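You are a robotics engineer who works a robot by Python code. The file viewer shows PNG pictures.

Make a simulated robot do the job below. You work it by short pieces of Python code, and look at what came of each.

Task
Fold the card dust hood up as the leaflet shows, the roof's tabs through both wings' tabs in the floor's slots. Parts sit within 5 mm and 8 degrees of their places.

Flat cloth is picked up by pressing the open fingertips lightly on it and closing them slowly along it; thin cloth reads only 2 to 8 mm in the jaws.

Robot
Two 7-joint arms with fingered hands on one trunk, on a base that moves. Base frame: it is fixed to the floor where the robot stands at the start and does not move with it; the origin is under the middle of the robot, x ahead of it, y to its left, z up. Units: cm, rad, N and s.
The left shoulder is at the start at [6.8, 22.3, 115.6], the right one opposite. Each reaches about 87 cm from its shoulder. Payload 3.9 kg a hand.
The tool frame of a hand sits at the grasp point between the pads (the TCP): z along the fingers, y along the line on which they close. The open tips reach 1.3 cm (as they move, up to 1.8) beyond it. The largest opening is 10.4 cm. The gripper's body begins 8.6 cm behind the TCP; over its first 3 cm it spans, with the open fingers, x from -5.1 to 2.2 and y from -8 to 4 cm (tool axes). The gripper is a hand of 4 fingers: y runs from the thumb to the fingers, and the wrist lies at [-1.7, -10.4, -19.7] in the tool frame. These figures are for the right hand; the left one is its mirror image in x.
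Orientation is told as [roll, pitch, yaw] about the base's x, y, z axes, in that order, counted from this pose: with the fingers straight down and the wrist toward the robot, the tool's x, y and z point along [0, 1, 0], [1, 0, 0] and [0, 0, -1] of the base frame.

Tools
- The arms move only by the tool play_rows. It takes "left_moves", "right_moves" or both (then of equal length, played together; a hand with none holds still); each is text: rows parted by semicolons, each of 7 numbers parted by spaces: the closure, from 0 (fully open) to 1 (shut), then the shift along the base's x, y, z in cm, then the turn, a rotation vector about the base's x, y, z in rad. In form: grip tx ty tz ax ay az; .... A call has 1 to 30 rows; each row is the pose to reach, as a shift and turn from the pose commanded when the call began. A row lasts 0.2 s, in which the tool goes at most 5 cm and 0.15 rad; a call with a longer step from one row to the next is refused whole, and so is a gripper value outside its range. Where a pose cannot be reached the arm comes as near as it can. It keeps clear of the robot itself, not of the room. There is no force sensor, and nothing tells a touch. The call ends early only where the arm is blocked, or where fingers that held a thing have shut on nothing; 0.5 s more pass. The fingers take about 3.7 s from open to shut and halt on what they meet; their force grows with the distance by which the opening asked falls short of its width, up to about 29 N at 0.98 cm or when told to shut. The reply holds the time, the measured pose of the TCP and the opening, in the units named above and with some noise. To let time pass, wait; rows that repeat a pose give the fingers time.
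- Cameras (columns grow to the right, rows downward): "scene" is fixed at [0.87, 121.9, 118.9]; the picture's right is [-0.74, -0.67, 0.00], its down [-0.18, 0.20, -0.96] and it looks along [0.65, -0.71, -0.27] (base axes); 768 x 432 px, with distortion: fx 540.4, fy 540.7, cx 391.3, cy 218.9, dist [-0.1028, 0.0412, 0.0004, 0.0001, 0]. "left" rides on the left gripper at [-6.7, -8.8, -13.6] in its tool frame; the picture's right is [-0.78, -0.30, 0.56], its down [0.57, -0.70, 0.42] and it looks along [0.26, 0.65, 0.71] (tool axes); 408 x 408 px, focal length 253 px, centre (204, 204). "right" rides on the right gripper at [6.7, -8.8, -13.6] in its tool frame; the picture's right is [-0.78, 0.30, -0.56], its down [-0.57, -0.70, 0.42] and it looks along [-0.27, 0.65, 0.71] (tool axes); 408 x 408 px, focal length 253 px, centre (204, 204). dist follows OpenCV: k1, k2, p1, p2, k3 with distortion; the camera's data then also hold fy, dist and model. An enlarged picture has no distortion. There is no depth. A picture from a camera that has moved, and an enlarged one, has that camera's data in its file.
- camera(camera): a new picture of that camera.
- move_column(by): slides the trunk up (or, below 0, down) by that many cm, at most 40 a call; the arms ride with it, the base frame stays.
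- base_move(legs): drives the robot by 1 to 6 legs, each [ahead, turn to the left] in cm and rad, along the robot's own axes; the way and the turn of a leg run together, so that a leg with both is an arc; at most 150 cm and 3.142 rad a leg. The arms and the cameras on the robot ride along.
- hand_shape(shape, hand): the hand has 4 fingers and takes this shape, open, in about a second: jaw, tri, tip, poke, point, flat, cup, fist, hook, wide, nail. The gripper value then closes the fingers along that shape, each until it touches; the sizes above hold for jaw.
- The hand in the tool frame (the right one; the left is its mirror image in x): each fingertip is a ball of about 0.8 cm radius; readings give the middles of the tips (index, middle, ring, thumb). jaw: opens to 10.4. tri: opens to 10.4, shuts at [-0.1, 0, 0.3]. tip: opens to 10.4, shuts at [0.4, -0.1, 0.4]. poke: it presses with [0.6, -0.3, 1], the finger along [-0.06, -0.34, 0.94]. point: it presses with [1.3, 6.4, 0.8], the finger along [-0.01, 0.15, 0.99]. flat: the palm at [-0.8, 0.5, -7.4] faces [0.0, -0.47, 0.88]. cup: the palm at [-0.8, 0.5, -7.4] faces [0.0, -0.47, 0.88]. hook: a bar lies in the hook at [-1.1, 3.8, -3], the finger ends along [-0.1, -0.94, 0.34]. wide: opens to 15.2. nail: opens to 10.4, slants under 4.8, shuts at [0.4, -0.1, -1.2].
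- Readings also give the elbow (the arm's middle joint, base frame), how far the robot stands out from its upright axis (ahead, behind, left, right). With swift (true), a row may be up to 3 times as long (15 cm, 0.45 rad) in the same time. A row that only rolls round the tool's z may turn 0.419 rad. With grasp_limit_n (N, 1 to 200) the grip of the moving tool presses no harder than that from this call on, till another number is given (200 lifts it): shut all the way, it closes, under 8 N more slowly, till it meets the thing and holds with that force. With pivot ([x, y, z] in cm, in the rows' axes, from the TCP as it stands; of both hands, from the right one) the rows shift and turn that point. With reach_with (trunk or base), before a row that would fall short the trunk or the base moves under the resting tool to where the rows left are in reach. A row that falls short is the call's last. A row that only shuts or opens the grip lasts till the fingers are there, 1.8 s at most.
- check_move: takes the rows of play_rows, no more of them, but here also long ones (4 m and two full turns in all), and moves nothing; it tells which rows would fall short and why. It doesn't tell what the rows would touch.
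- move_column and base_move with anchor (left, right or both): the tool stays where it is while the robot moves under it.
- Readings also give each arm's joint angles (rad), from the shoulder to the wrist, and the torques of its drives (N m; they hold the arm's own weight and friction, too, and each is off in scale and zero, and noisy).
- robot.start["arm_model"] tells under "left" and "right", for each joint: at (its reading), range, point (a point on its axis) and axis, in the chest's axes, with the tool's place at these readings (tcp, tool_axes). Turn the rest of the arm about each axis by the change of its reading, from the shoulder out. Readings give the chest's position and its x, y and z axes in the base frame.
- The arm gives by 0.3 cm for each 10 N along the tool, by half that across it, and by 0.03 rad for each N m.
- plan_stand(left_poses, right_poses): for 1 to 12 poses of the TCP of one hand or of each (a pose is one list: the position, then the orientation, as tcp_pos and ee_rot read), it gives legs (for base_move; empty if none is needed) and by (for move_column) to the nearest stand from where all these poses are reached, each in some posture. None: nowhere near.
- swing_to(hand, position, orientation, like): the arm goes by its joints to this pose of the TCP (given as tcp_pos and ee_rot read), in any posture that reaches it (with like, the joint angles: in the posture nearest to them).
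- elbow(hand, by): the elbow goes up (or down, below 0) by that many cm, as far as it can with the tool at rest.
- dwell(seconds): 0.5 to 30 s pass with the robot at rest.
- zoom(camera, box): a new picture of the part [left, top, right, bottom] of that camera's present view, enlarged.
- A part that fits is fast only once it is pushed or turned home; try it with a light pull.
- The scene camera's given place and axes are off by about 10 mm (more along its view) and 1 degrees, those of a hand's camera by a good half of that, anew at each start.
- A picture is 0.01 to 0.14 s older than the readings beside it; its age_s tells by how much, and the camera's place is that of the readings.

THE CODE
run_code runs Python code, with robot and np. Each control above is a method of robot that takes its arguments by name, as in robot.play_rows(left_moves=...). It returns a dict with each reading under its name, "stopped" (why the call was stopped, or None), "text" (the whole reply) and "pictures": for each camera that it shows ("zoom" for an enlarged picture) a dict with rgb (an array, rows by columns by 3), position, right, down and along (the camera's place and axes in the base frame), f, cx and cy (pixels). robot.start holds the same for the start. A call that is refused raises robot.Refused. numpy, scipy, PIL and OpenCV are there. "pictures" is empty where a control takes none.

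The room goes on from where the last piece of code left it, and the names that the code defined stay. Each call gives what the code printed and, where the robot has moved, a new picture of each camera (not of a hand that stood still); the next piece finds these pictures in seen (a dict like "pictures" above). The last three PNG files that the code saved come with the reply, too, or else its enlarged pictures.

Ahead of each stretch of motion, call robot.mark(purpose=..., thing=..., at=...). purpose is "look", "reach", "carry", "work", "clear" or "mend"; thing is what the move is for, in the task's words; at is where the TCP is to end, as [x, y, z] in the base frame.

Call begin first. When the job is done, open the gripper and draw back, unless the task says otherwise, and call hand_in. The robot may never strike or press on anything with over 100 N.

Request:
begin()

```text
The code runs in /workdir/runs/start0.
time_s: 0.0
left_tcp_pos: [40.13, 42.32, 113.17]
left_ee_rot: [0.0, 0.0, 0.0]
left_width: 10.39
left_shape: jaw
left_fingertips: [[-1.17, 5.98, 0.23], [1.09, 5.95, 0.43], [3.52, 5.95, 0.02], [-0.05, -6.04, 0.1]]
left_joint angles: [-0.077, 1.162, 0.836, 2.334, 1.41, -1.826, 0.436]
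left_joint torques: [6.49, 11.54, 5.64, 0.19, -0.9, 0.7, 0.03]
left_elbow: [7.32, 49.54, 106.3]
right_tcp_pos: [50.51, 1.18, 105.67]
right_ee_rot: [-0.001, 0.0, -0.001]
right_width: 10.36
right_shape: jaw
right_fingertips: [[1.25, 5.85, 0.31], [-1.13, 6.02, 0.44], [-3.52, 5.89, 0.0], [0.0, -6.05, 0.14]]
right_joint angles: [1.508, 0.859, -1.023, 1.88, -2.018, 1.616, -1.866]
right_joint torques: [15.19, 4.38, 9.08, -1.07, -0.01, -0.19, -0.12]
right_elbow: [35.1, -34.69, 121.1]
trunk travel left (down, up): [-60.8, 33.2]
robot x, y, heading: [0.08, 0.56, -0.002]
stands out: [58.3, 23.5, 57.0, 40.9]
chest position: [0.08, -0.01, 115.54]
chest axes: [[1.0, 0.0, -0.0002], [0.0, 1.0, -0.0001], [0.0002, 0.0001, 1.0]]
at 0 s; pictures: scene, right, left
```

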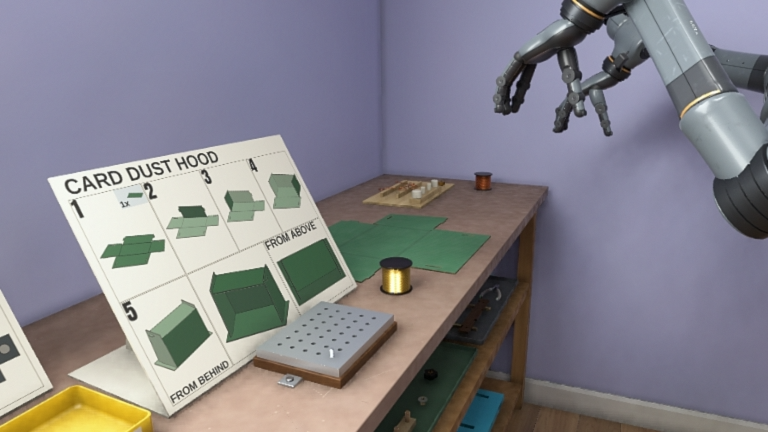

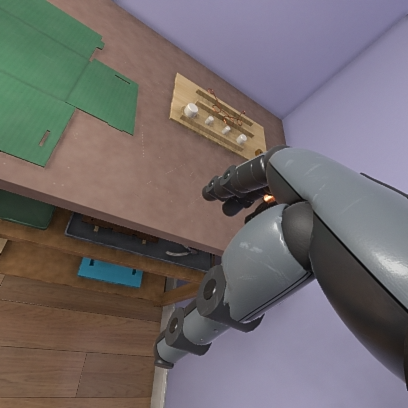

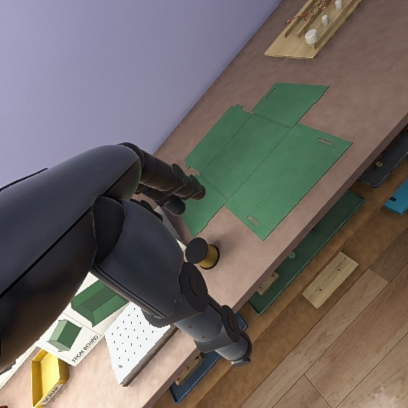

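```python
from PIL import Image
def save(p,name,scale=1):
    im=Image.fromarray(p['rgb'].astype(np.uint8))
    if scale!=1: im=im.resize((int(im.width*scale),int(im.height*scale)),Image.LANCZOS)
    im.save(name)
r=robot.zoom(camera='scene',box=[40,120,370,420]); z=r['pictures']['zoom']; print({k:v for k,v in z.items() if k!='rgb'}, z['rgb'].shape); save(z,'a.png')
r=robot.zoom(camera='scene',box=[60,160,230,290]); save(r['pictures']['zoom'],'b.png')
r=robot.zoom(camera='scene',box=[190,140,330,245]); save(r['pictures']['zoom'],'c.png')
print(robot.start.keys())
```

```text
{'position': array([  0.87, 121.9 , 118.9 ]), 'right': array([-0.7388, -0.674 ,  0.    ]), 'down': array([-0.1808,  0.1982, -0.9633]), 'along': array([ 0.6493, -0.7117, -0.2683]), 'f': 748.7, 'cx': 576.9, 'cy': 142.9, 'age_s': 0.102} (435, 768, 3)
dict_keys(['stopped', 'text', 'time_s', 'left_tcp_pos', 'left_ee_rot', 'left_width', 'left_shape', 'left_fingertips', 'left_joint angles', 'left_joint torques', 'left_elbow', 'right_tcp_pos', 'right_ee_rot', 'right_width', 'right_shape', 'right_fingertips', 'right_joint angles', 'right_joint torques', 'right_elbow', 'trunk travel left (down, up)', 'robot x, y, heading', 'stands out', 'chest position', 'chest axes', 'pictures', 'arm_model'])
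at 0 s; pictures: a.png, b.png, c.png
```

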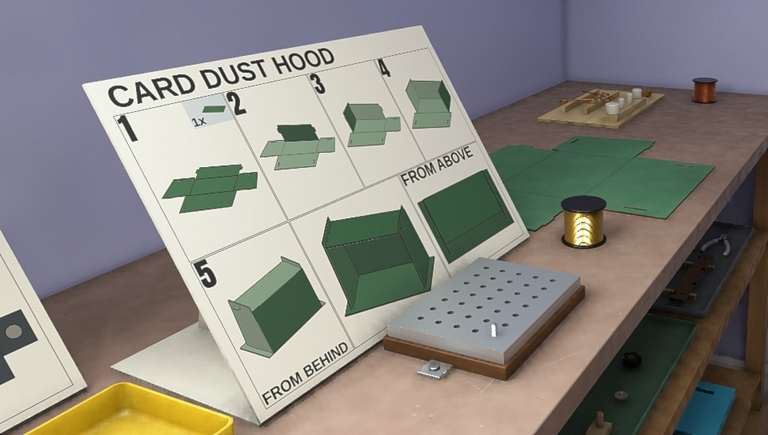

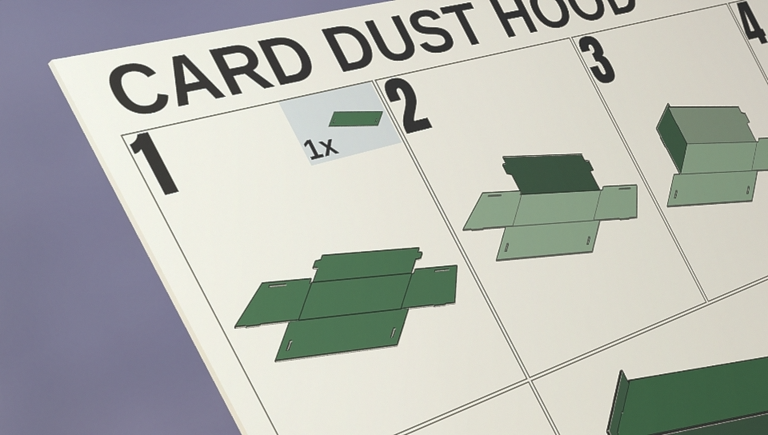

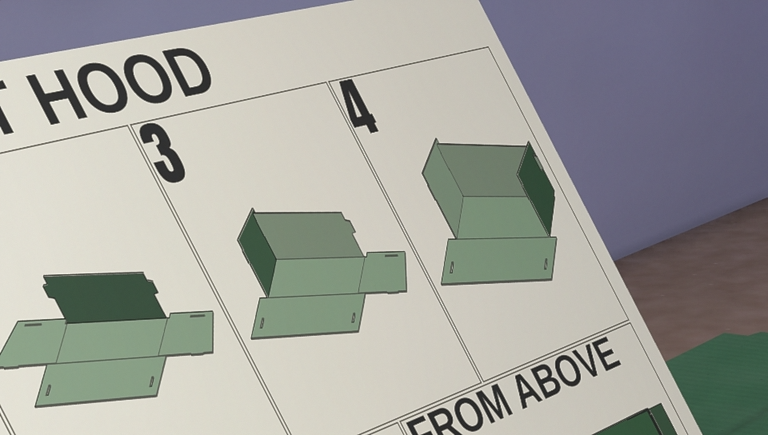

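```python
def zz(cam,box,name):
    r=robot.zoom(camera=cam,box=box); z=r['pictures']['zoom']; save(z,name); return z
zz('scene',[115,290,245,380],'a.png')
zz('scene',[185,260,315,345],'b.png')
zz('scene',[250,225,380,310],'c.png')
```

```text
at 0 s; pictures: a.png, b.png, c.png
```

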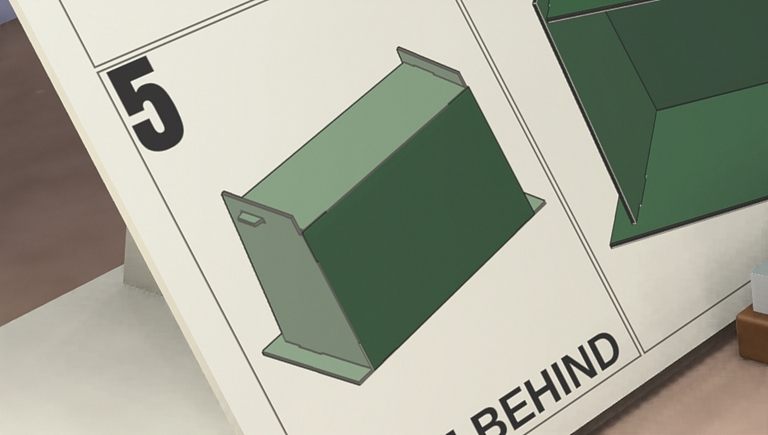

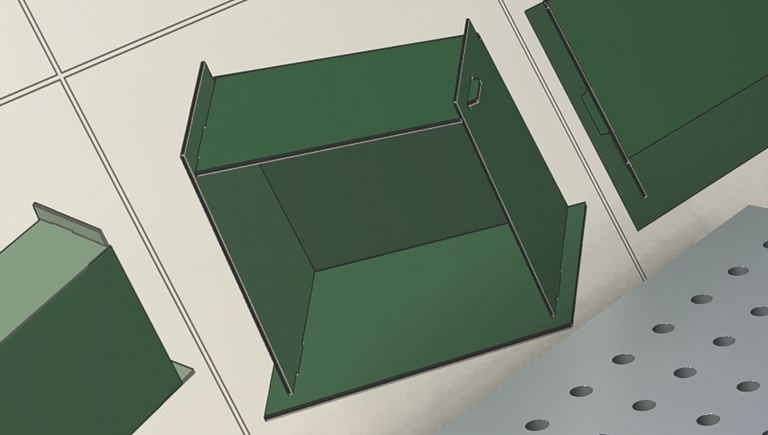

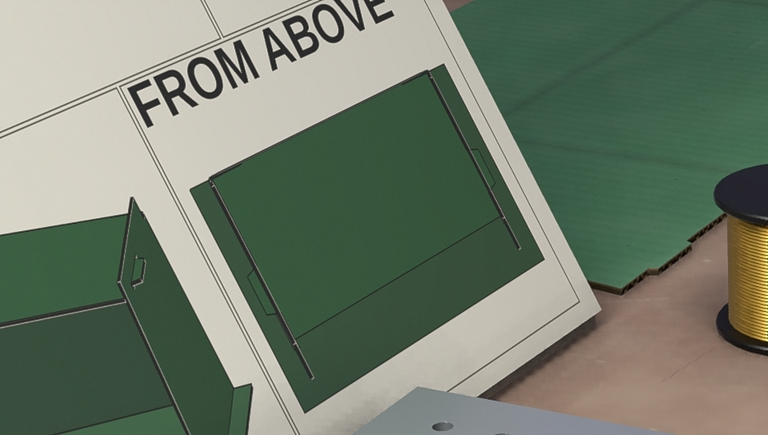

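```python
zz('scene',[85,225,180,278],'a.png')
zz('scene',[160,180,270,242],'b.png')
zz('scene',[235,165,325,215],'c.png')
```

```text
at 0 s; pictures: a.png, b.png, c.png
```

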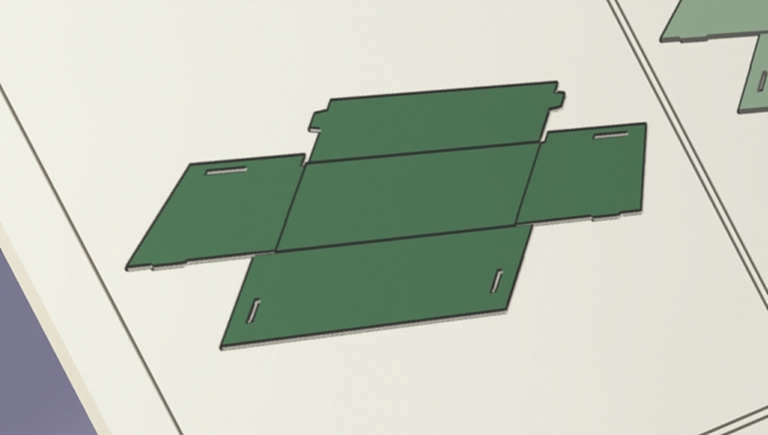

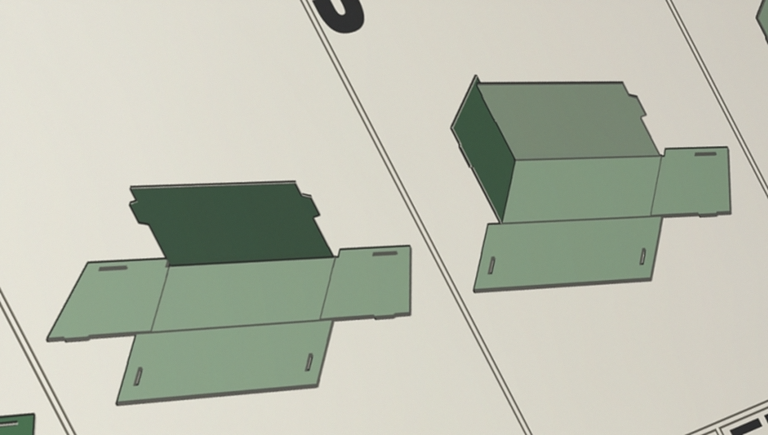

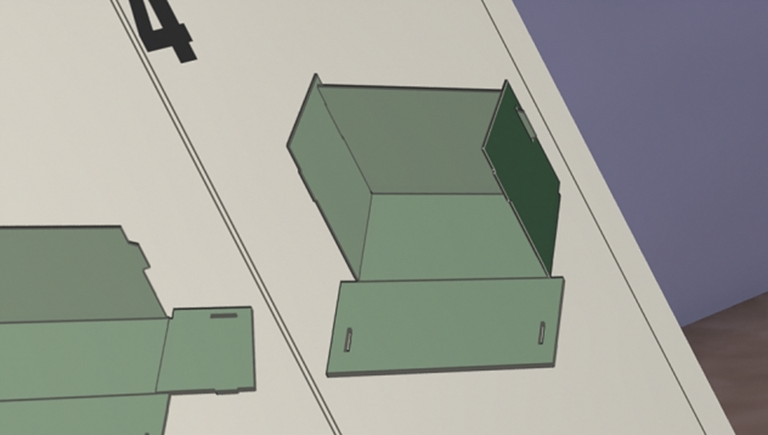

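```python
zs=zz('scene',[320,195,500,296],'a.png')
zl=zz('left',[170,65,365,260],'b.png')
zr=zz('right',[0,0,180,180],'c.png')
for z in (zs,zl,zr): print({k:v for k,v in z.items() if k!='rgb'}, z['rgb'].shape)
print(robot.start['arm_model'])
```

```text
{'position': array([  0.87, 121.9 , 118.9 ]), 'right': array([-0.7388, -0.674 ,  0.    ]), 'down': array([-0.1808,  0.1982, -0.9633]), 'along': array([ 0.6493, -0.7117, -0.2683]), 'f': 2293.9, 'cx': 303.8, 'cy': 104.1, 'age_s': 0.102} (435, 768, 3)
{'position': array([ 31.24,  35.61, 126.75]), 'right': array([-0.296 , -0.7764, -0.5565]), 'down': array([-0.7015,  0.5721, -0.4249]), 'along': array([ 0.6483,  0.2646, -0.714 ]), 'f': 529.5, 'cx': 71.1, 'cy': 290.8, 'age_s': 0.037} (408, 408, 3)
{'position': array([ 41.66,   7.71, 119.35]), 'right': array([ 0.2953, -0.7763,  0.557 ]), 'down': array([-0.7025, -0.5715, -0.4241]), 'along': array([ 0.6476, -0.266 , -0.7141]), 'f': 573.6, 'cx': 462.4, 'cy': 462.4, 'age_s': 0.04} (408, 408, 3)
{'left': {'at': [-0.07697, 1.16291, 0.83619, 2.33298, 1.41058, -1.82492, 0.43633], 'range': [[-1.15192, 2.96706], [-0.40143, 2.56563], [-2.56563, 2.56563], [0.03491, 2.51327], [-2.86234, 2.86234], [-2.00713, 2.00713], [-3.00197, 3.00197]], 'point': [[6.98, 15.34, 0.01], [6.82, 22.29, 0.02], [6.39, 30.25, -3.41], [7.5, 49.74, -9.52], [14.85, 47.89, -1.13], [29.65, 43.98, 17.33], [32.96, 43.98, 12.93]], 'axis': [[0.0, -0.9553, -0.2956], [0.9971, 0.0227, -0.0733], [0.0499, -0.9174, 0.3948], [0.7008, -0.2494, -0.6683], [-0.5492, 0.4093, -0.7286], [-0.3377, -0.9062, -0.2545], [-0.6018, 0.0, 0.7986]], 'slides': [False, False, False, False, False, False, False], 'tcp': [40.1, 42.31, -2.33], 'tool_axes': [[0.0001, 1.0, 0.0001], [1.0, -0.0001, 0.0], [0.0, 0.0001, -1.0]]}, 'right': {'at': [1.50744, 0.858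, -1.02364, 1.87972, -2.01812, 1.61635, -1.86523], 'range': [[-1.15192, 2.96706], [-0.40143, 2.56563], [-2.56563, 2.56563], [0.03491, 2.51327], [-2.86234, 2.86234], [-2.00713, 2.00713], [-3.00197, 3.00197]], 'point': [[6.98, -15.37, 0.01], [9.03, -21.75, 1.84], [16.38, -26.28, 2.76], [34.95, -34.35, 5.65], [40.02, -24.64, 8.47], [40.04, -0.7, 9.81], [43.35, -0.7, 5.42]], 'axis': [[0.0, -0.9554, 0.2954], [-0.0632, -0.2948, -0.9535], [0.8466, -0.5218, 0.1052], [-0.221, -0.1647, 0.9613], [0.2039, 0.956, 0.2107], [-0.7642, 0.29, -0.5761], [0.602, 0.0, -0.7985]], 'slides': [False, False, False, False, False, False, False], 'tcp': [50.49, 0.98, -9.84], 'tool_axes': [[-0.0002, 1.0, -0.0001], [1.0, 0.0002, 0.0002], [0.0002, -0.0001, -1.0]]}}
at 0 s; pictures: a.png, b.png, c.png
```

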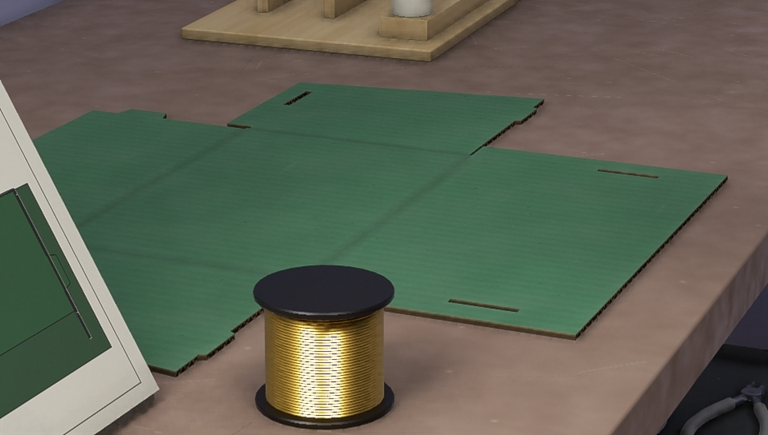

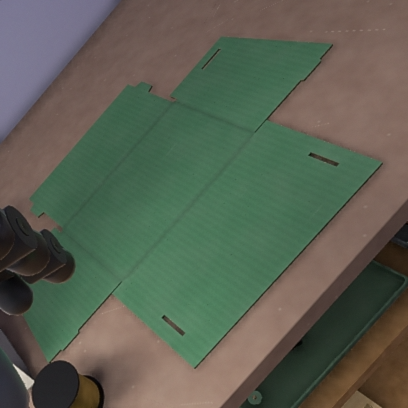

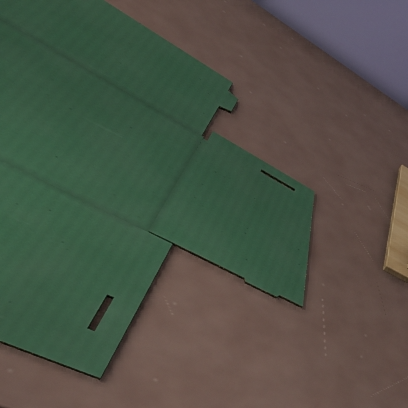

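```python
import cv2
def ray(p,u,v):
    if 'dist' in p and p.get('dist') is not None:
        K=np.array([[p['f'],0,p['cx']],[0,p.get('fy',p['f']),p['cy']],[0,0,1]])
        x,y=cv2.undistortPoints(np.array([[[u,v]]],float),K,np.array(p['dist'],float))[0,0]
    else:
        x=(u-p['cx'])/p['f']; y=(v-p['cy'])/p['f']
    d=np.array(p['right'])*x+np.array(p['down'])*y+np.array(p['along'])
    return np.array(p['position'],float), d/np.linalg.norm(d)
def tri(*obs):
    A=np.zeros((3,3));b=np.zeros(3);rs=[]
    for p,u,v in obs:
        o,d=ray(p,u,v);M=np.eye(3)-np.outer(d,d);A+=M;b+=M@o;rs.append((o,M))
    X=np.linalg.solve(A,b)
    return X,[round(float(np.linalg.norm(M@(X-o))),2) for o,M in rs]
def onz(p,u,v,z):
    o,d=ray(p,u,v); return o+d*(z-o[2])/d[2]
def proj(p,X):
    X=np.array(X,float)-p['position']; z=X@p['along']; x=X@p['right']/z; y=X@p['down']/z
    if p.get('dist') is not None:
        k1,k2,p1,p2,k3=p['dist']; r2=x*x+y*y; k=1+k1*r2+k2*r2*r2
        x,y=x*k+2*p1*x*y+p2*(r2+2*x*x), y*k+p1*(r2+2*y*y)+2*p2*x*y
    return np.stack([p['cx']+p['f']*x,p['cy']+p.get('fy',p['f'])*y],-1)
np.set_printoptions(precision=2,suppress=True,linewidth=160)
print('floor near right',tri((zs,727,176),(zl,382,162),(zr,101,377)))
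print('floor far right',tri((zs,485,147),(zl,267,121),(zr,172,244)))
print('wing R near outer',tri((zs,543,99),(zl,333,44),(zr,303,306)))
print('wing R far outer',tri((zs,302,83),(zl,221,37),(zr,314,193)))
print('roof far R',tri((zs,93,111),(zl,128,85),(zr,232,82)))
print('floor near left',tri((zs,577,334),(zl,195,367)))
print('wing L near outer',tri((zs,176,372),(zl,49,362)))
zl2=zz('left',[225,75,335,185],'a.png')
zl3=zz('left',[175,150,285,260],'b.png')
zr2=zz('right',[60,25,150,115],'c.png')
for z,n in ((zl2,'a.png'),(zl3,'b.png'),(zr2,'c.png')): save(z,n,2)
```

```text
floor near right (array([62.94, 19.52, 81.71]), [0.62, 0.59, 0.22])
floor far right (array([76.31, 23.52, 81.47]), [0.63, 0.68, 0.2])
wing R near outer (array([79.79, 13.22, 81.43]), [0.77, 0.74, 0.19])
wing R far outer (array([93.82, 19.68, 81.19]), [0.67, 0.68, 0.2])
roof far R (array([99.21, 32.47, 81.12]), [0.55, 0.74, 0.24])
floor near left (array([55.31, 43.95, 81.94]), [0.38, 0.38])
wing L near outer (array([65.83, 58.4 , 81.59]), [0.33, 0.33])
at 0 s; pictures: a.png, b.png, c.png
```

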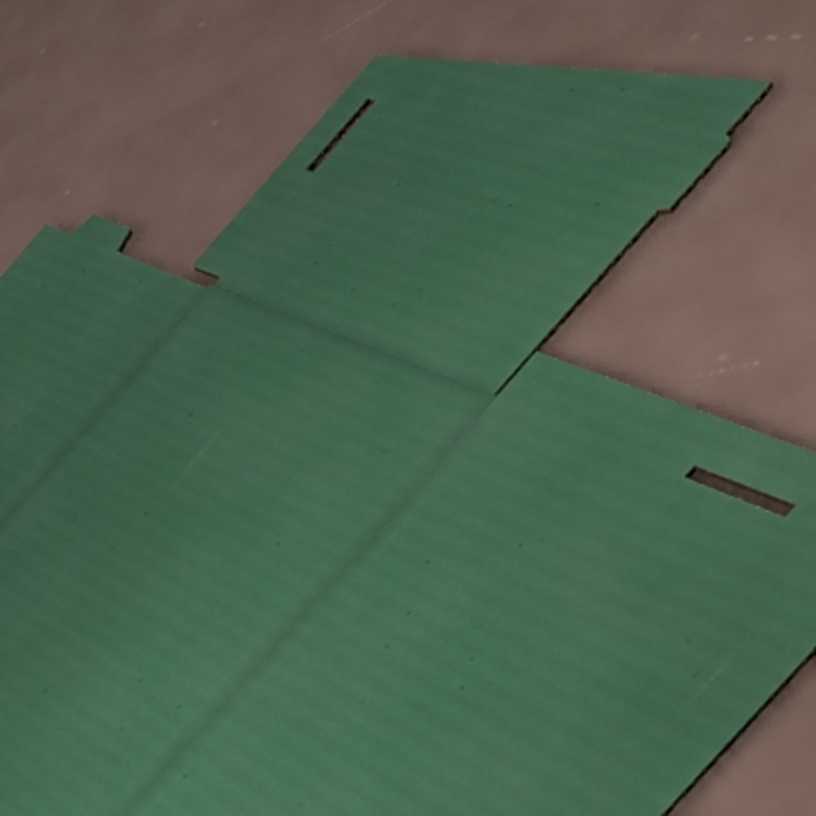

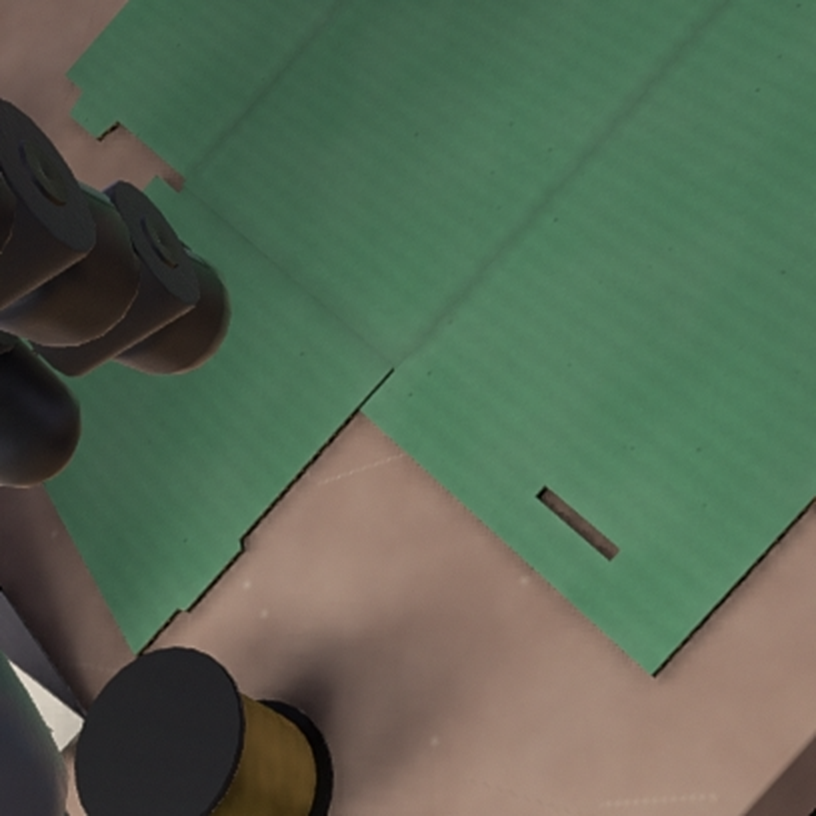

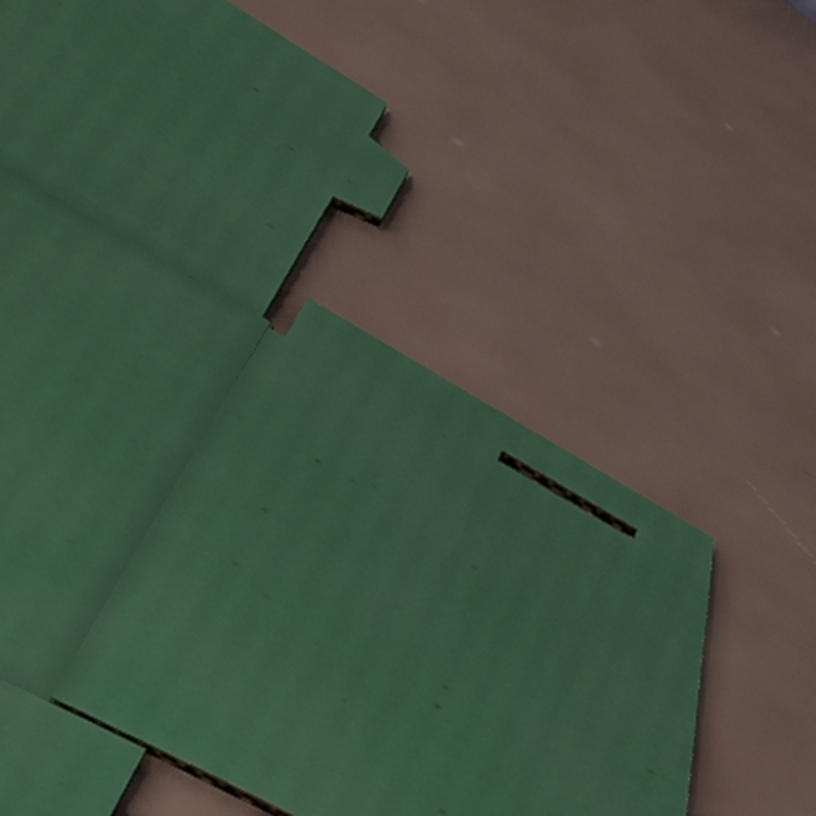

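```python
def tiles(cam,box,n=3,m=None):
    m=m or n; out=[]
    x0,y0,x1,y1=box
    for i in range(n):
        for j in range(m):
            b=[x0+(x1-x0)*i/n,y0+(y1-y0)*j/m,x0+(x1-x0)*(i+1)/n,y0+(y1-y0)*(j+1)/m]
            out.append(robot.zoom(camera=cam,box=[int(round(v)) for v in b])['pictures']['zoom'])
    return out
def ortho(ps,O,U,V,ur,vr,s=15,grid=True):
    # image right = U, image up = V
    us=np.arange(ur[0],ur[1],1/s); vs=np.arange(vr[1],vr[0],-1/s)
    uu,vv=np.meshgrid(us,vs)
    X=np.array(O)+uu[...,None]*np.array(U)+vv[...,None]*np.array(V)
    out=np.zeros(uu.shape+(3,),np.uint8)
    for p in ps:
        q=proj(p,X).astype(np.float32); h,w=p['rgb'].shape[:2]
        ok=(q[...,0]>=-.5)&(q[...,0]<w+.5)&(q[...,1]>=-.5)&(q[...,1]<h+.5)&(((X-p['position'])@p['along'])>0)
        im=cv2.remap(p['rgb'].astype(np.uint8),q[...,0]-.5,q[...,1]-.5,cv2.INTER_LINEAR,borderMode=cv2.BORDER_REPLICATE)
        out[ok]=im[ok]
    if grid:
        g=5 if grid is True else grid
        for u in np.arange(np.ceil(ur[0]/g)*g,ur[1],g):
            x=int(round((u-ur[0])*s)); cv2.line(out,(x,0),(x,12),(255,255,0),1); cv2.putText(out,'%g'%u,(x+2,24),0,.4,(255,255,0),1)
            for v in np.arange(np.ceil(vr[0]/g)*g,vr[1],g):
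                y=int(round((vr[1]-v)*s)); cv2.drawMarker(out,(x,y),(255,255,0),cv2.MARKER_CROSS,5,1)
        for v in np.arange(np.ceil(vr[0]/g)*g,vr[1],g):
            y=int(round((vr[1]-v)*s)); cv2.putText(out,'%g'%v,(2,y+4),0,.4,(255,255,0),1)
    return out
TL0=[robot.start['pictures']['left']]+tiles('left',[160,60,370,270],3)
TR0=[robot.start['pictures']['right']]+tiles('right',[0,0,140,210],2,3)
TS0=[robot.start['pictures']['scene']]+tiles('scene',[300,180,556,324],2,2)
a=ortho(TL0,[0,0,81.5],[0,-1,0],[1,0,0],[-90,20],[35,125],9); Image.fromarray(a).save('a.png')
a=ortho(TR0,[0,0,81.5],[0,-1,0],[1,0,0],[-90,20],[35,125],9); Image.fromarray(a).save('b.png')
a=ortho(TS0,[0,0,81.5],[0,-1,0],[1,0,0],[-90,20],[35,125],9); Image.fromarray(a).save('c.png')
print({k:v for k,v in robot.start['pictures']['scene'].items() if k!='rgb'})
```

```text
{'position': array([  0.87, 121.9 , 118.9 ]), 'right': array([-0.74, -0.67,  0.  ]), 'down': array([-0.18,  0.2 , -0.96]), 'along': array([ 0.65, -0.71, -0.27]), 'f': 540.4, 'cx': 391.3, 'cy': 218.9, 'fy': 540.7, 'dist': array([-0.1 ,  0.04,  0.  ,  0.  ,  0.  ]), 'model': 'radial', 'age_s': 0.102}
at 0 s; pictures: a.png, b.png, c.png
```

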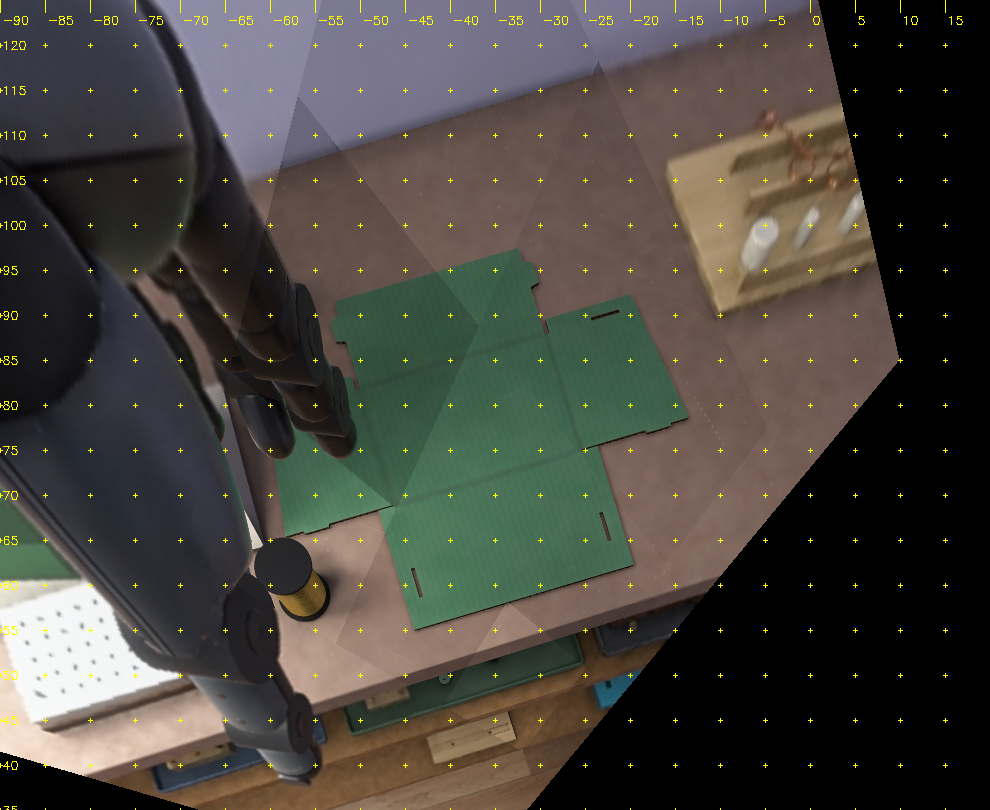

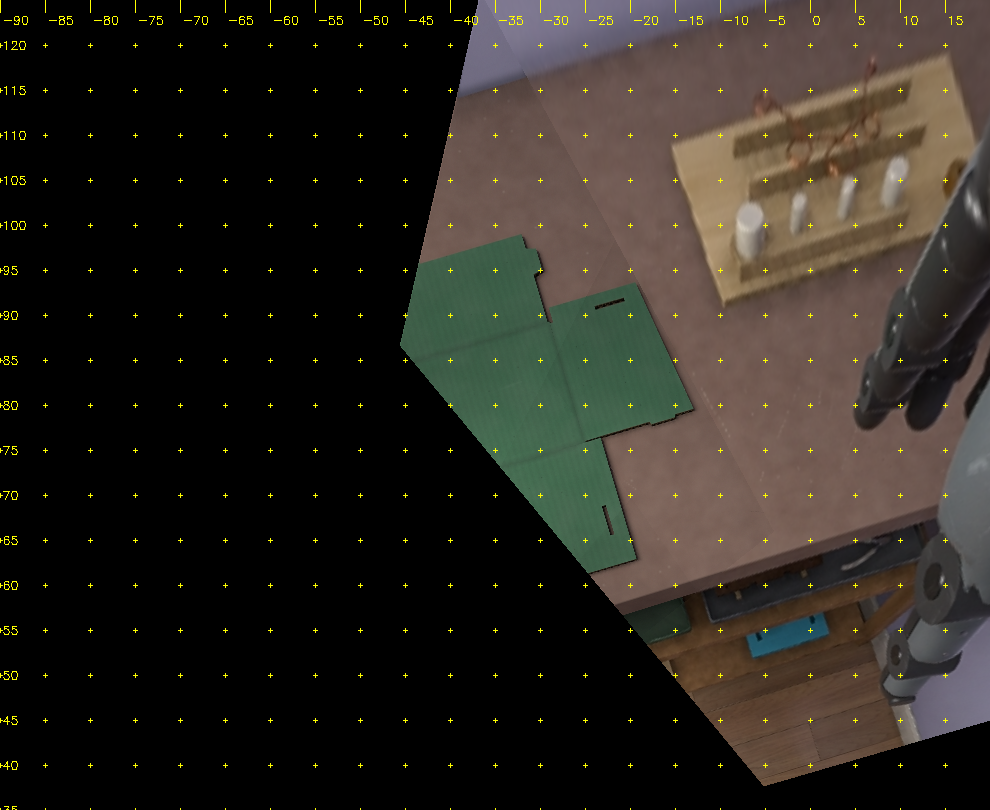

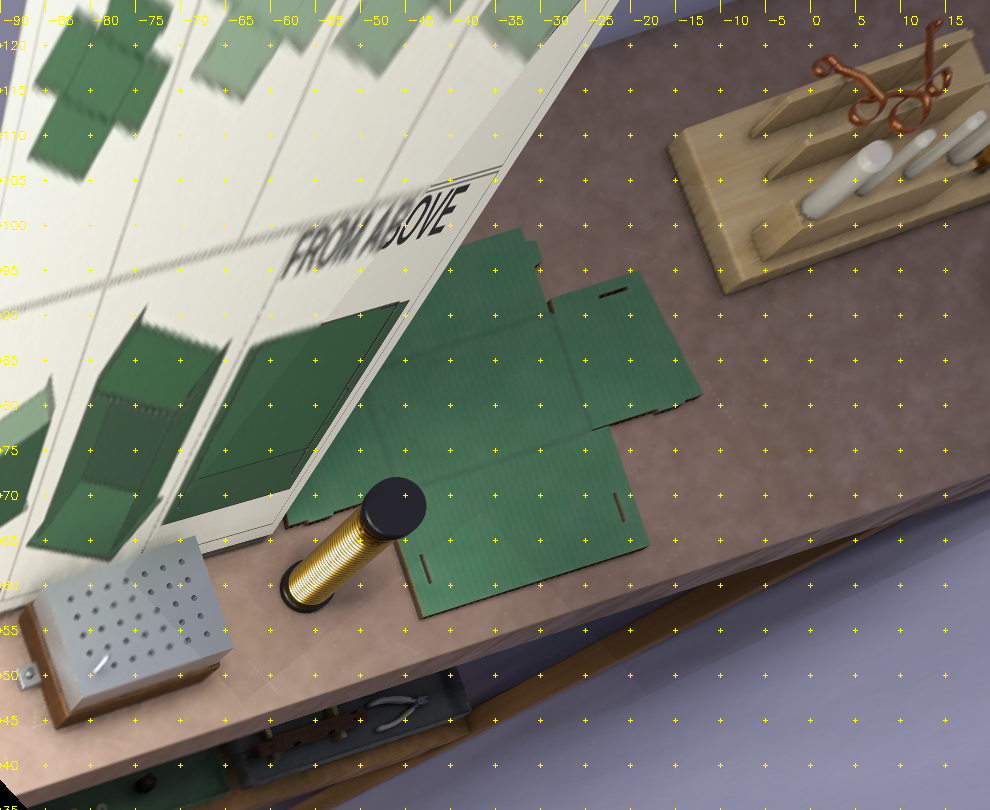

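```python
th=np.radians(16.3)
V=np.array([np.cos(th),np.sin(th),0]);U=np.array([np.sin(th),-np.cos(th),0]);Z=np.array([0,0,1.])
O=np.array([72.0,35.7,81.5])
a=ortho(TL0,O,U,V,[-30,27],[-18,27],20); Image.fromarray(a).save('a.png')
a=ortho(TR0,O,U,V,[-5,27],[-18,27],22); Image.fromarray(a).save('b.png')
z=zz('left',[20,200,228,408],'c.png'); save(z,'c.png',2); zl4=z
```

```text
at 0 s; pictures: a.png, b.png, c.png
```

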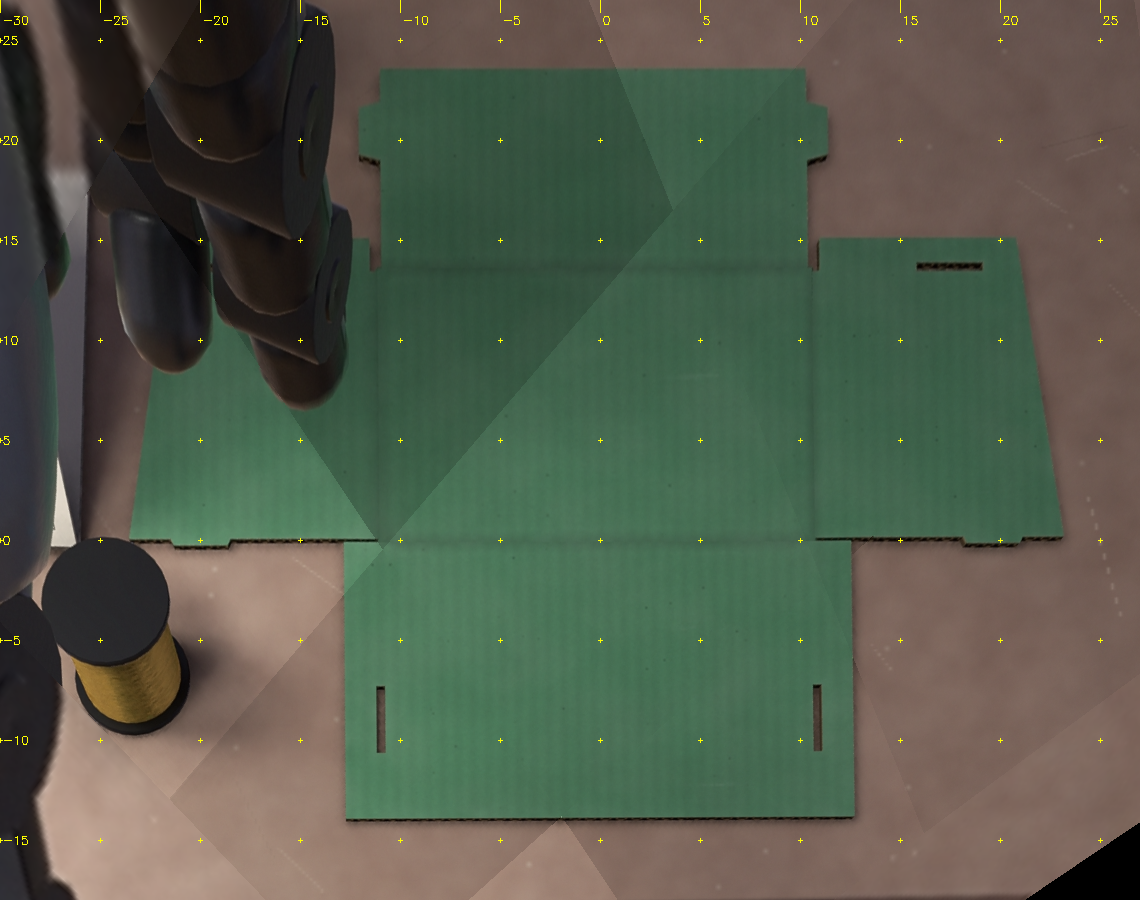

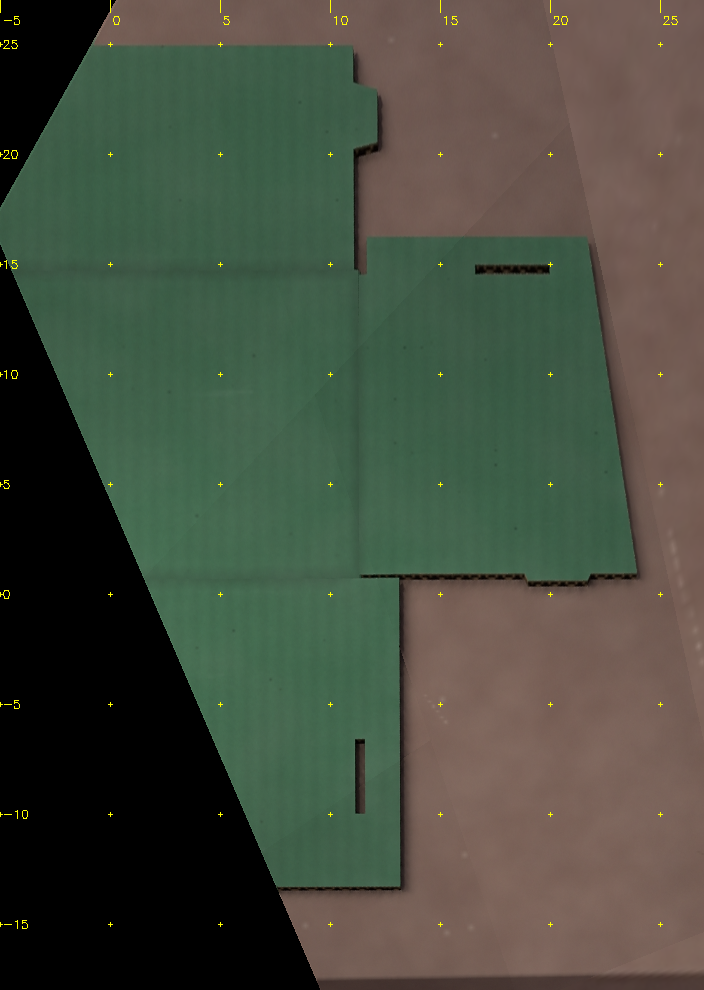

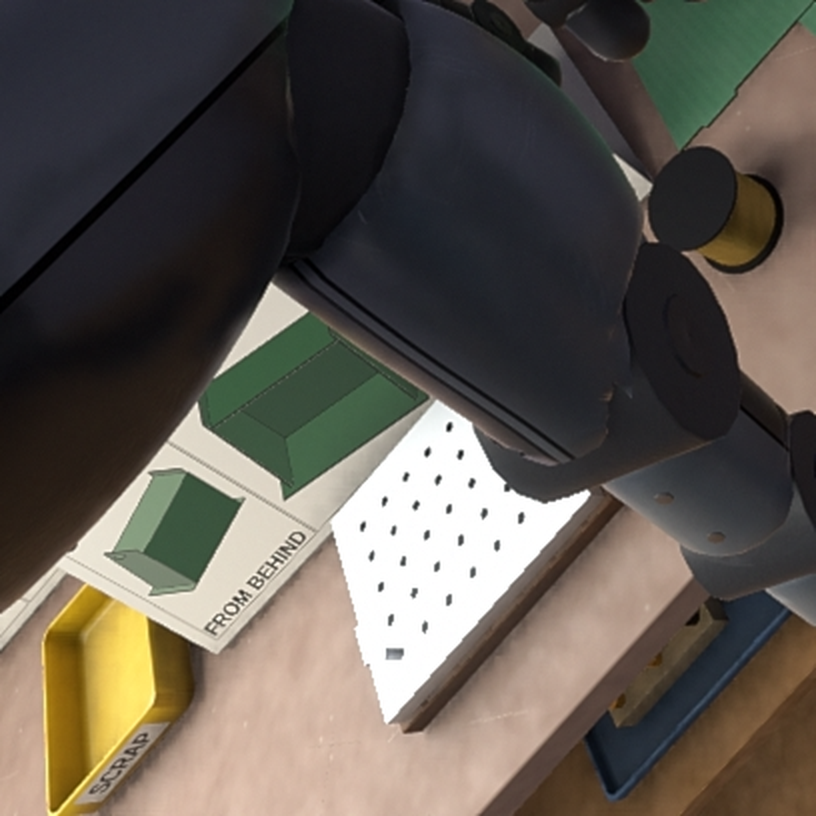

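```python
zz('scene',[470,20,690,145],'a.png')
z=zz('right',[190,150,280,240],'b.png'); save(z,'b.png',2)
z=zz('right',[140,290,230,380],'c.png'); save(z,'c.png',2)
S0=robot.start['pictures']['scene']
def tocard(X): 
    X=np.array(X)-O; return np.stack([X@U,X@V,X@Z],-1)
def onplane(p,u,v,P0,n):
    o,d=ray(p,u,v); return o+d*((np.array(P0)-o)@n)/(d@n)
b=onz(S0,357,286,81.2); print('leaflet bottom right',tocard(b))
print('leaflet top right',tocard(onplane(S0,280,135,b,U)))
print('leaflet bottom left',tocard(onz(S0,169,416,81.2)))
print('robot',tocard([0,0,0]),'scene',tocard(S0['position']))
```

```text
leaflet bottom right [-24.26   1.19  -0.3 ]
leaflet top right [-24.26  16.62  26.02]
leaflet bottom left [-67.44   1.41  -0.3 ]
robot [ 14.06 -79.13 -81.5 ] scene [-102.7   -44.08   37.4 ]
at 0 s; pictures: a.png, b.png, c.png
```

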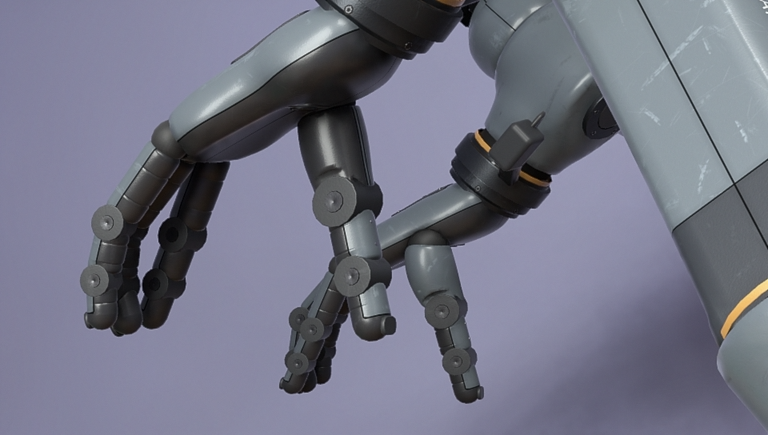

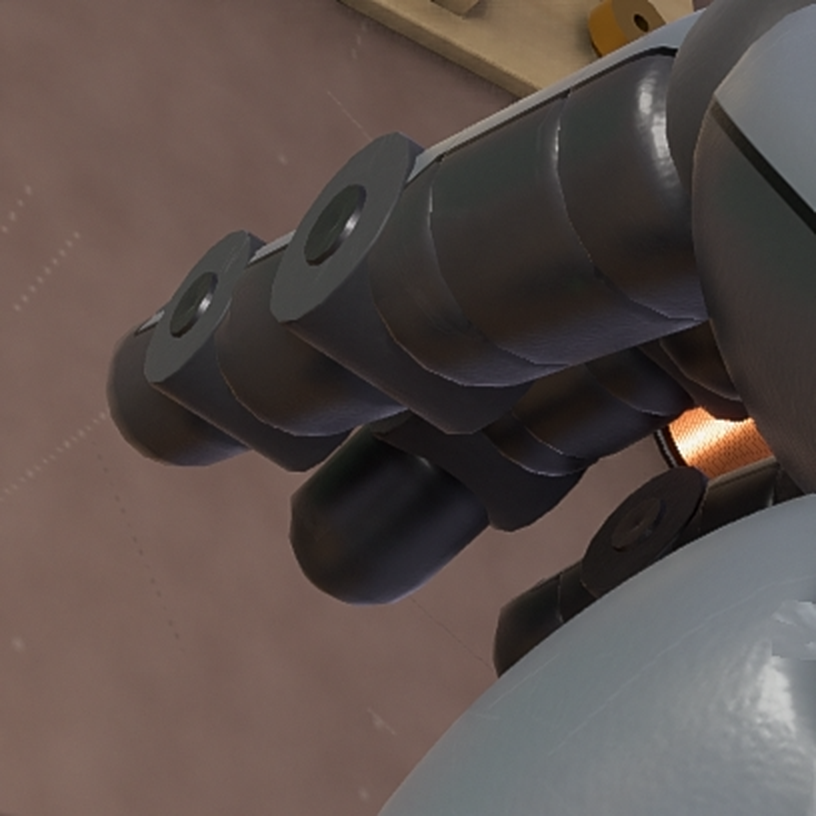

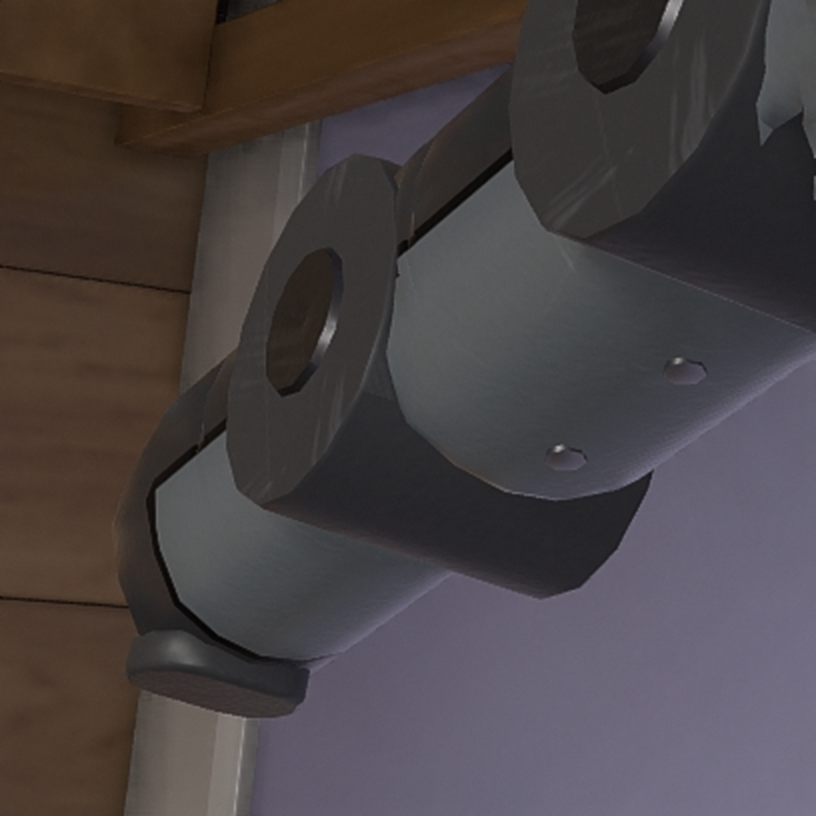

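```python
from scipy.spatial.transform import Rotation as Rot
from scipy.optimize import least_squares
R0=np.array([[0,1,0],[1,0,0],[0,0,-1.]]).T
def rpy2R(r): return Rot.from_euler('xyz',r).as_matrix()@R0
def R2rpy(R): return Rot.from_matrix(R@R0.T).as_euler('xyz')
AM=robot.start['arm_model']
def fk(hand,q,pts=False):
    m=AM[hand]; R=np.eye(3); t=np.zeros(3); P=[]
    for i in range(7):
        p=np.array(m['point'][i]); a=np.array(m['axis'][i]); a=a/np.linalg.norm(a)
        P.append(R@p+t)
        Ri=Rot.from_rotvec(a*(q[i]-m['at'][i])).as_matrix()
        t=t+R@(p-Ri@p); R=R@Ri
    tcp=R@np.array(m['tcp'])+t; Rt=R@np.array(m['tool_axes']).T
    return (tcp,Rt,np.array(P)) if pts else (tcp,Rt)
def ik(hand,p,R,q0,w=0.02):
    rg=np.array(AM[hand]['range']); q0=np.clip(q0,rg[:,0]+.031,rg[:,1]-.031)
    def f(q):
        a,b=fk(hand,q); return np.r_[a-p,20*Rot.from_matrix(b@R.T).as_rotvec(),w*(q-q0)]
    s=least_squares(f,q0,bounds=(rg[:,0]+.03,rg[:,1]-.03),max_nfev=60)
    return s.x,np.linalg.norm(s.fun[:6])
def C(u,v,z): return O+u*U+v*V+z*Z
def pose(u,v,z,yaw=0,pitch=0,roll=0): return list(C(u,v,z))+[roll,pitch,th+yaw]
for h in ('left','right'):
    P=fk(h,AM[h]['at'],True)[2]; print(np.linalg.norm(P[3]-P[1]),np.linalg.norm(P[5]-P[3]))
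r=robot.plan_stand(left_poses=[pose(-6,6,1),pose(-22,4,0.5,-1.3),pose(-11,6,9,-1.4),pose(-4,13.8,9)],right_poses=[pose(4,23,0.5),pose(22,4,0.5,1.3),pose(11,6,9,1.4),pose(4,13.8,9)])
print(r)
```

```text
29.068479492398637 35.28062641167245
29.07099069519304 34.286093390761216
{'stopped': None, 'text': 'legs: [[0.0, 0.644], [37.5, 0.0], [0.0, -0.382]]\nby: 0.0', 'legs': [[0.0, 0.644], [37.5, 0.0], [0.0, -0.382]], 'by': 0.0, 'pictures': {}}
at 0 s; pictures: scene
```

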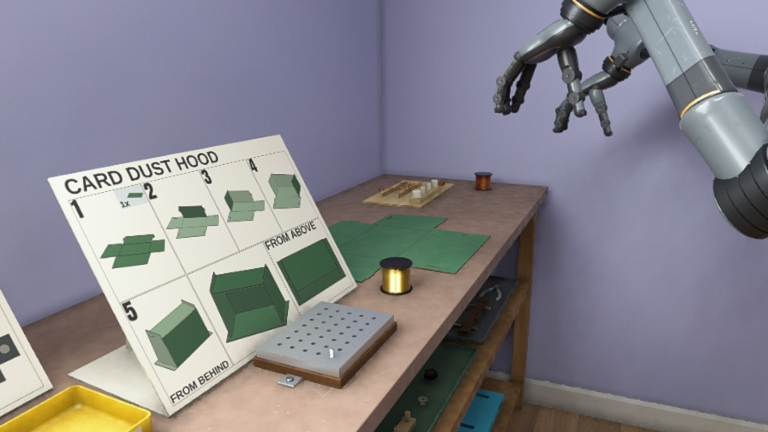

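```python
def arcs(x,legs):
    x=np.array(x,float)
    for s,a in legs:
        c=s*np.sinc(a/2/np.pi); x=x+[c*np.cos(x[2]+a/2),c*np.sin(x[2]+a/2),a]
    return x
goal=C(3,-45,0); x0=[0.05,0.1,0]
s=least_squares(lambda p: arcs(x0,[[p[0],p[1]],[p[0],th-p[1]]])[:2]-goal[:2],[18,.9]).x
print(s,goal)
robot.mark(purpose='reach',thing='card dust hood',at=[float(x) for x in C(2,5.5,24)])
r=robot.base_move(legs=[[float(s[0]),float(s[1])],[float(s[0]),float(th-s[1])]]); print(r['text']); last=r
```

```text
[18.58  1.05] [29.65 20.19 81.5 ]
time_s: 5.1
left_tcp_pos: [57.43, 71.34, 113.27]
left_ee_rot: [0.0, 0.0, 0.269]
left_width: 10.39
left_shape: jaw
left_fingertips: [[-1.17, 5.98, 0.23], [1.09, 5.95, 0.43], [3.52, 5.95, 0.02], [-0.05, -6.04, 0.1]]
left_joint angles: [-0.077, 1.162, 0.836, 2.332, 1.41, -1.826, 0.435]
left_joint torques: [6.07, 11.09, 5.93, 0.26, -0.92, 0.81, 0.02]
left_elbow: [24.15, 69.53, 105.76]
right_tcp_pos: [78.51, 34.31, 105.76]
right_ee_rot: [-0.003, 0.001, 0.269]
right_width: 10.36
right_shape: jaw
right_fingertips: [[1.25, 5.85, 0.31], [-1.13, 6.02, 0.44], [-3.47, 6.04, -0.04], [0.0, -6.05, 0.14]]
right_joint angles: [1.508, 0.857, -1.025, 1.881, -2.018, 1.616, -1.864]
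right_joint torques: [15.42, 3.82, 8.97, -1.05, -0.05, -0.15, -0.09]
right_elbow: [73.08, -3.78, 121.26]
trunk travel left (down, up): [-60.8, 33.2]
robot x, y, heading: [30.34, 19.52, 0.27]
stands out: [58.1, 23.8, 57.1, 40.8]
chest position: [30.24, 19.82, 115.59]
chest axes: [[0.9639, 0.2661, 0.0006], [-0.2661, 0.9639, -0.0007], [-0.0008, 0.0005, 1.0]]
at 5 s; pictures: scene, right, left
```

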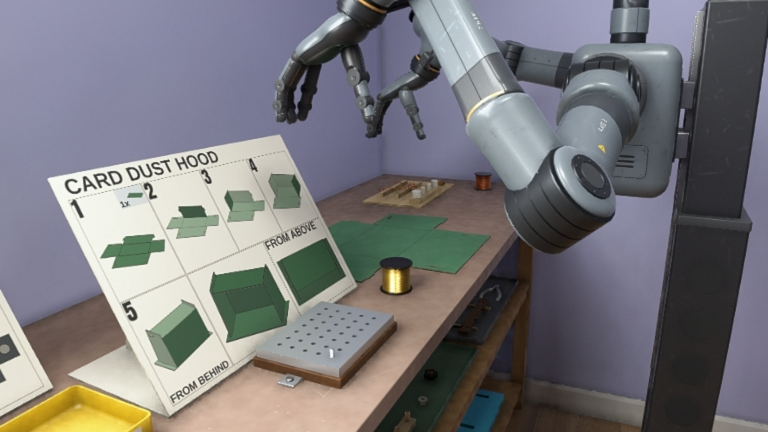

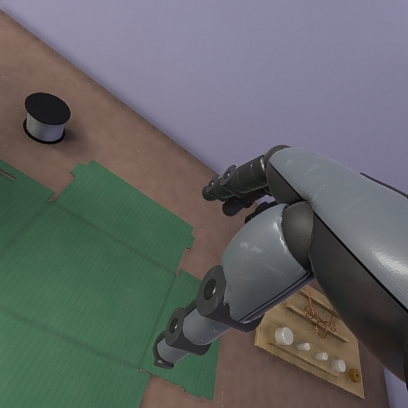

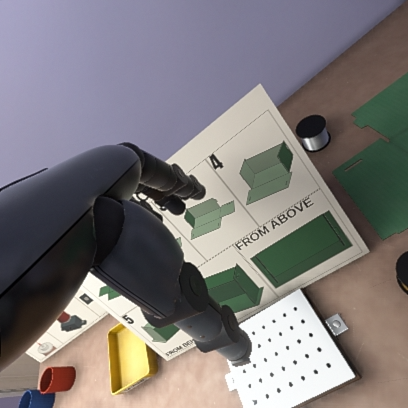

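```python
TR1=[seen['right']]+tiles('right',[0,150,258,408],3)
TL1=[seen['left']]+tiles('left',[288,70,408,310],1,2)
a=ortho(TR1,O,U,V,[-30,35],[-18,35],16); Image.fromarray(a).save('a.png')
a=ortho(TL1,O,U,V,[-45,0],[-18,35],16); Image.fromarray(a).save('b.png')
z=zz('left',[170,110,370,310],'c.png'); save(z,'c.png',2)
for p in TR1[:4]: print(p['position'],np.round(p['along'],4).tolist())
```

```text
[ 68.3   38.48 119.34] [0.6965, -0.0829, -0.7128]
[ 68.3   38.48 119.34] [0.6965, -0.0829, -0.7128]
[ 68.3   38.48 119.34] [0.6965, -0.0829, -0.7128]
[ 68.3   38.48 119.34] [0.6965, -0.0829, -0.7128]
at 5 s; pictures: a.png, b.png, c.png
```

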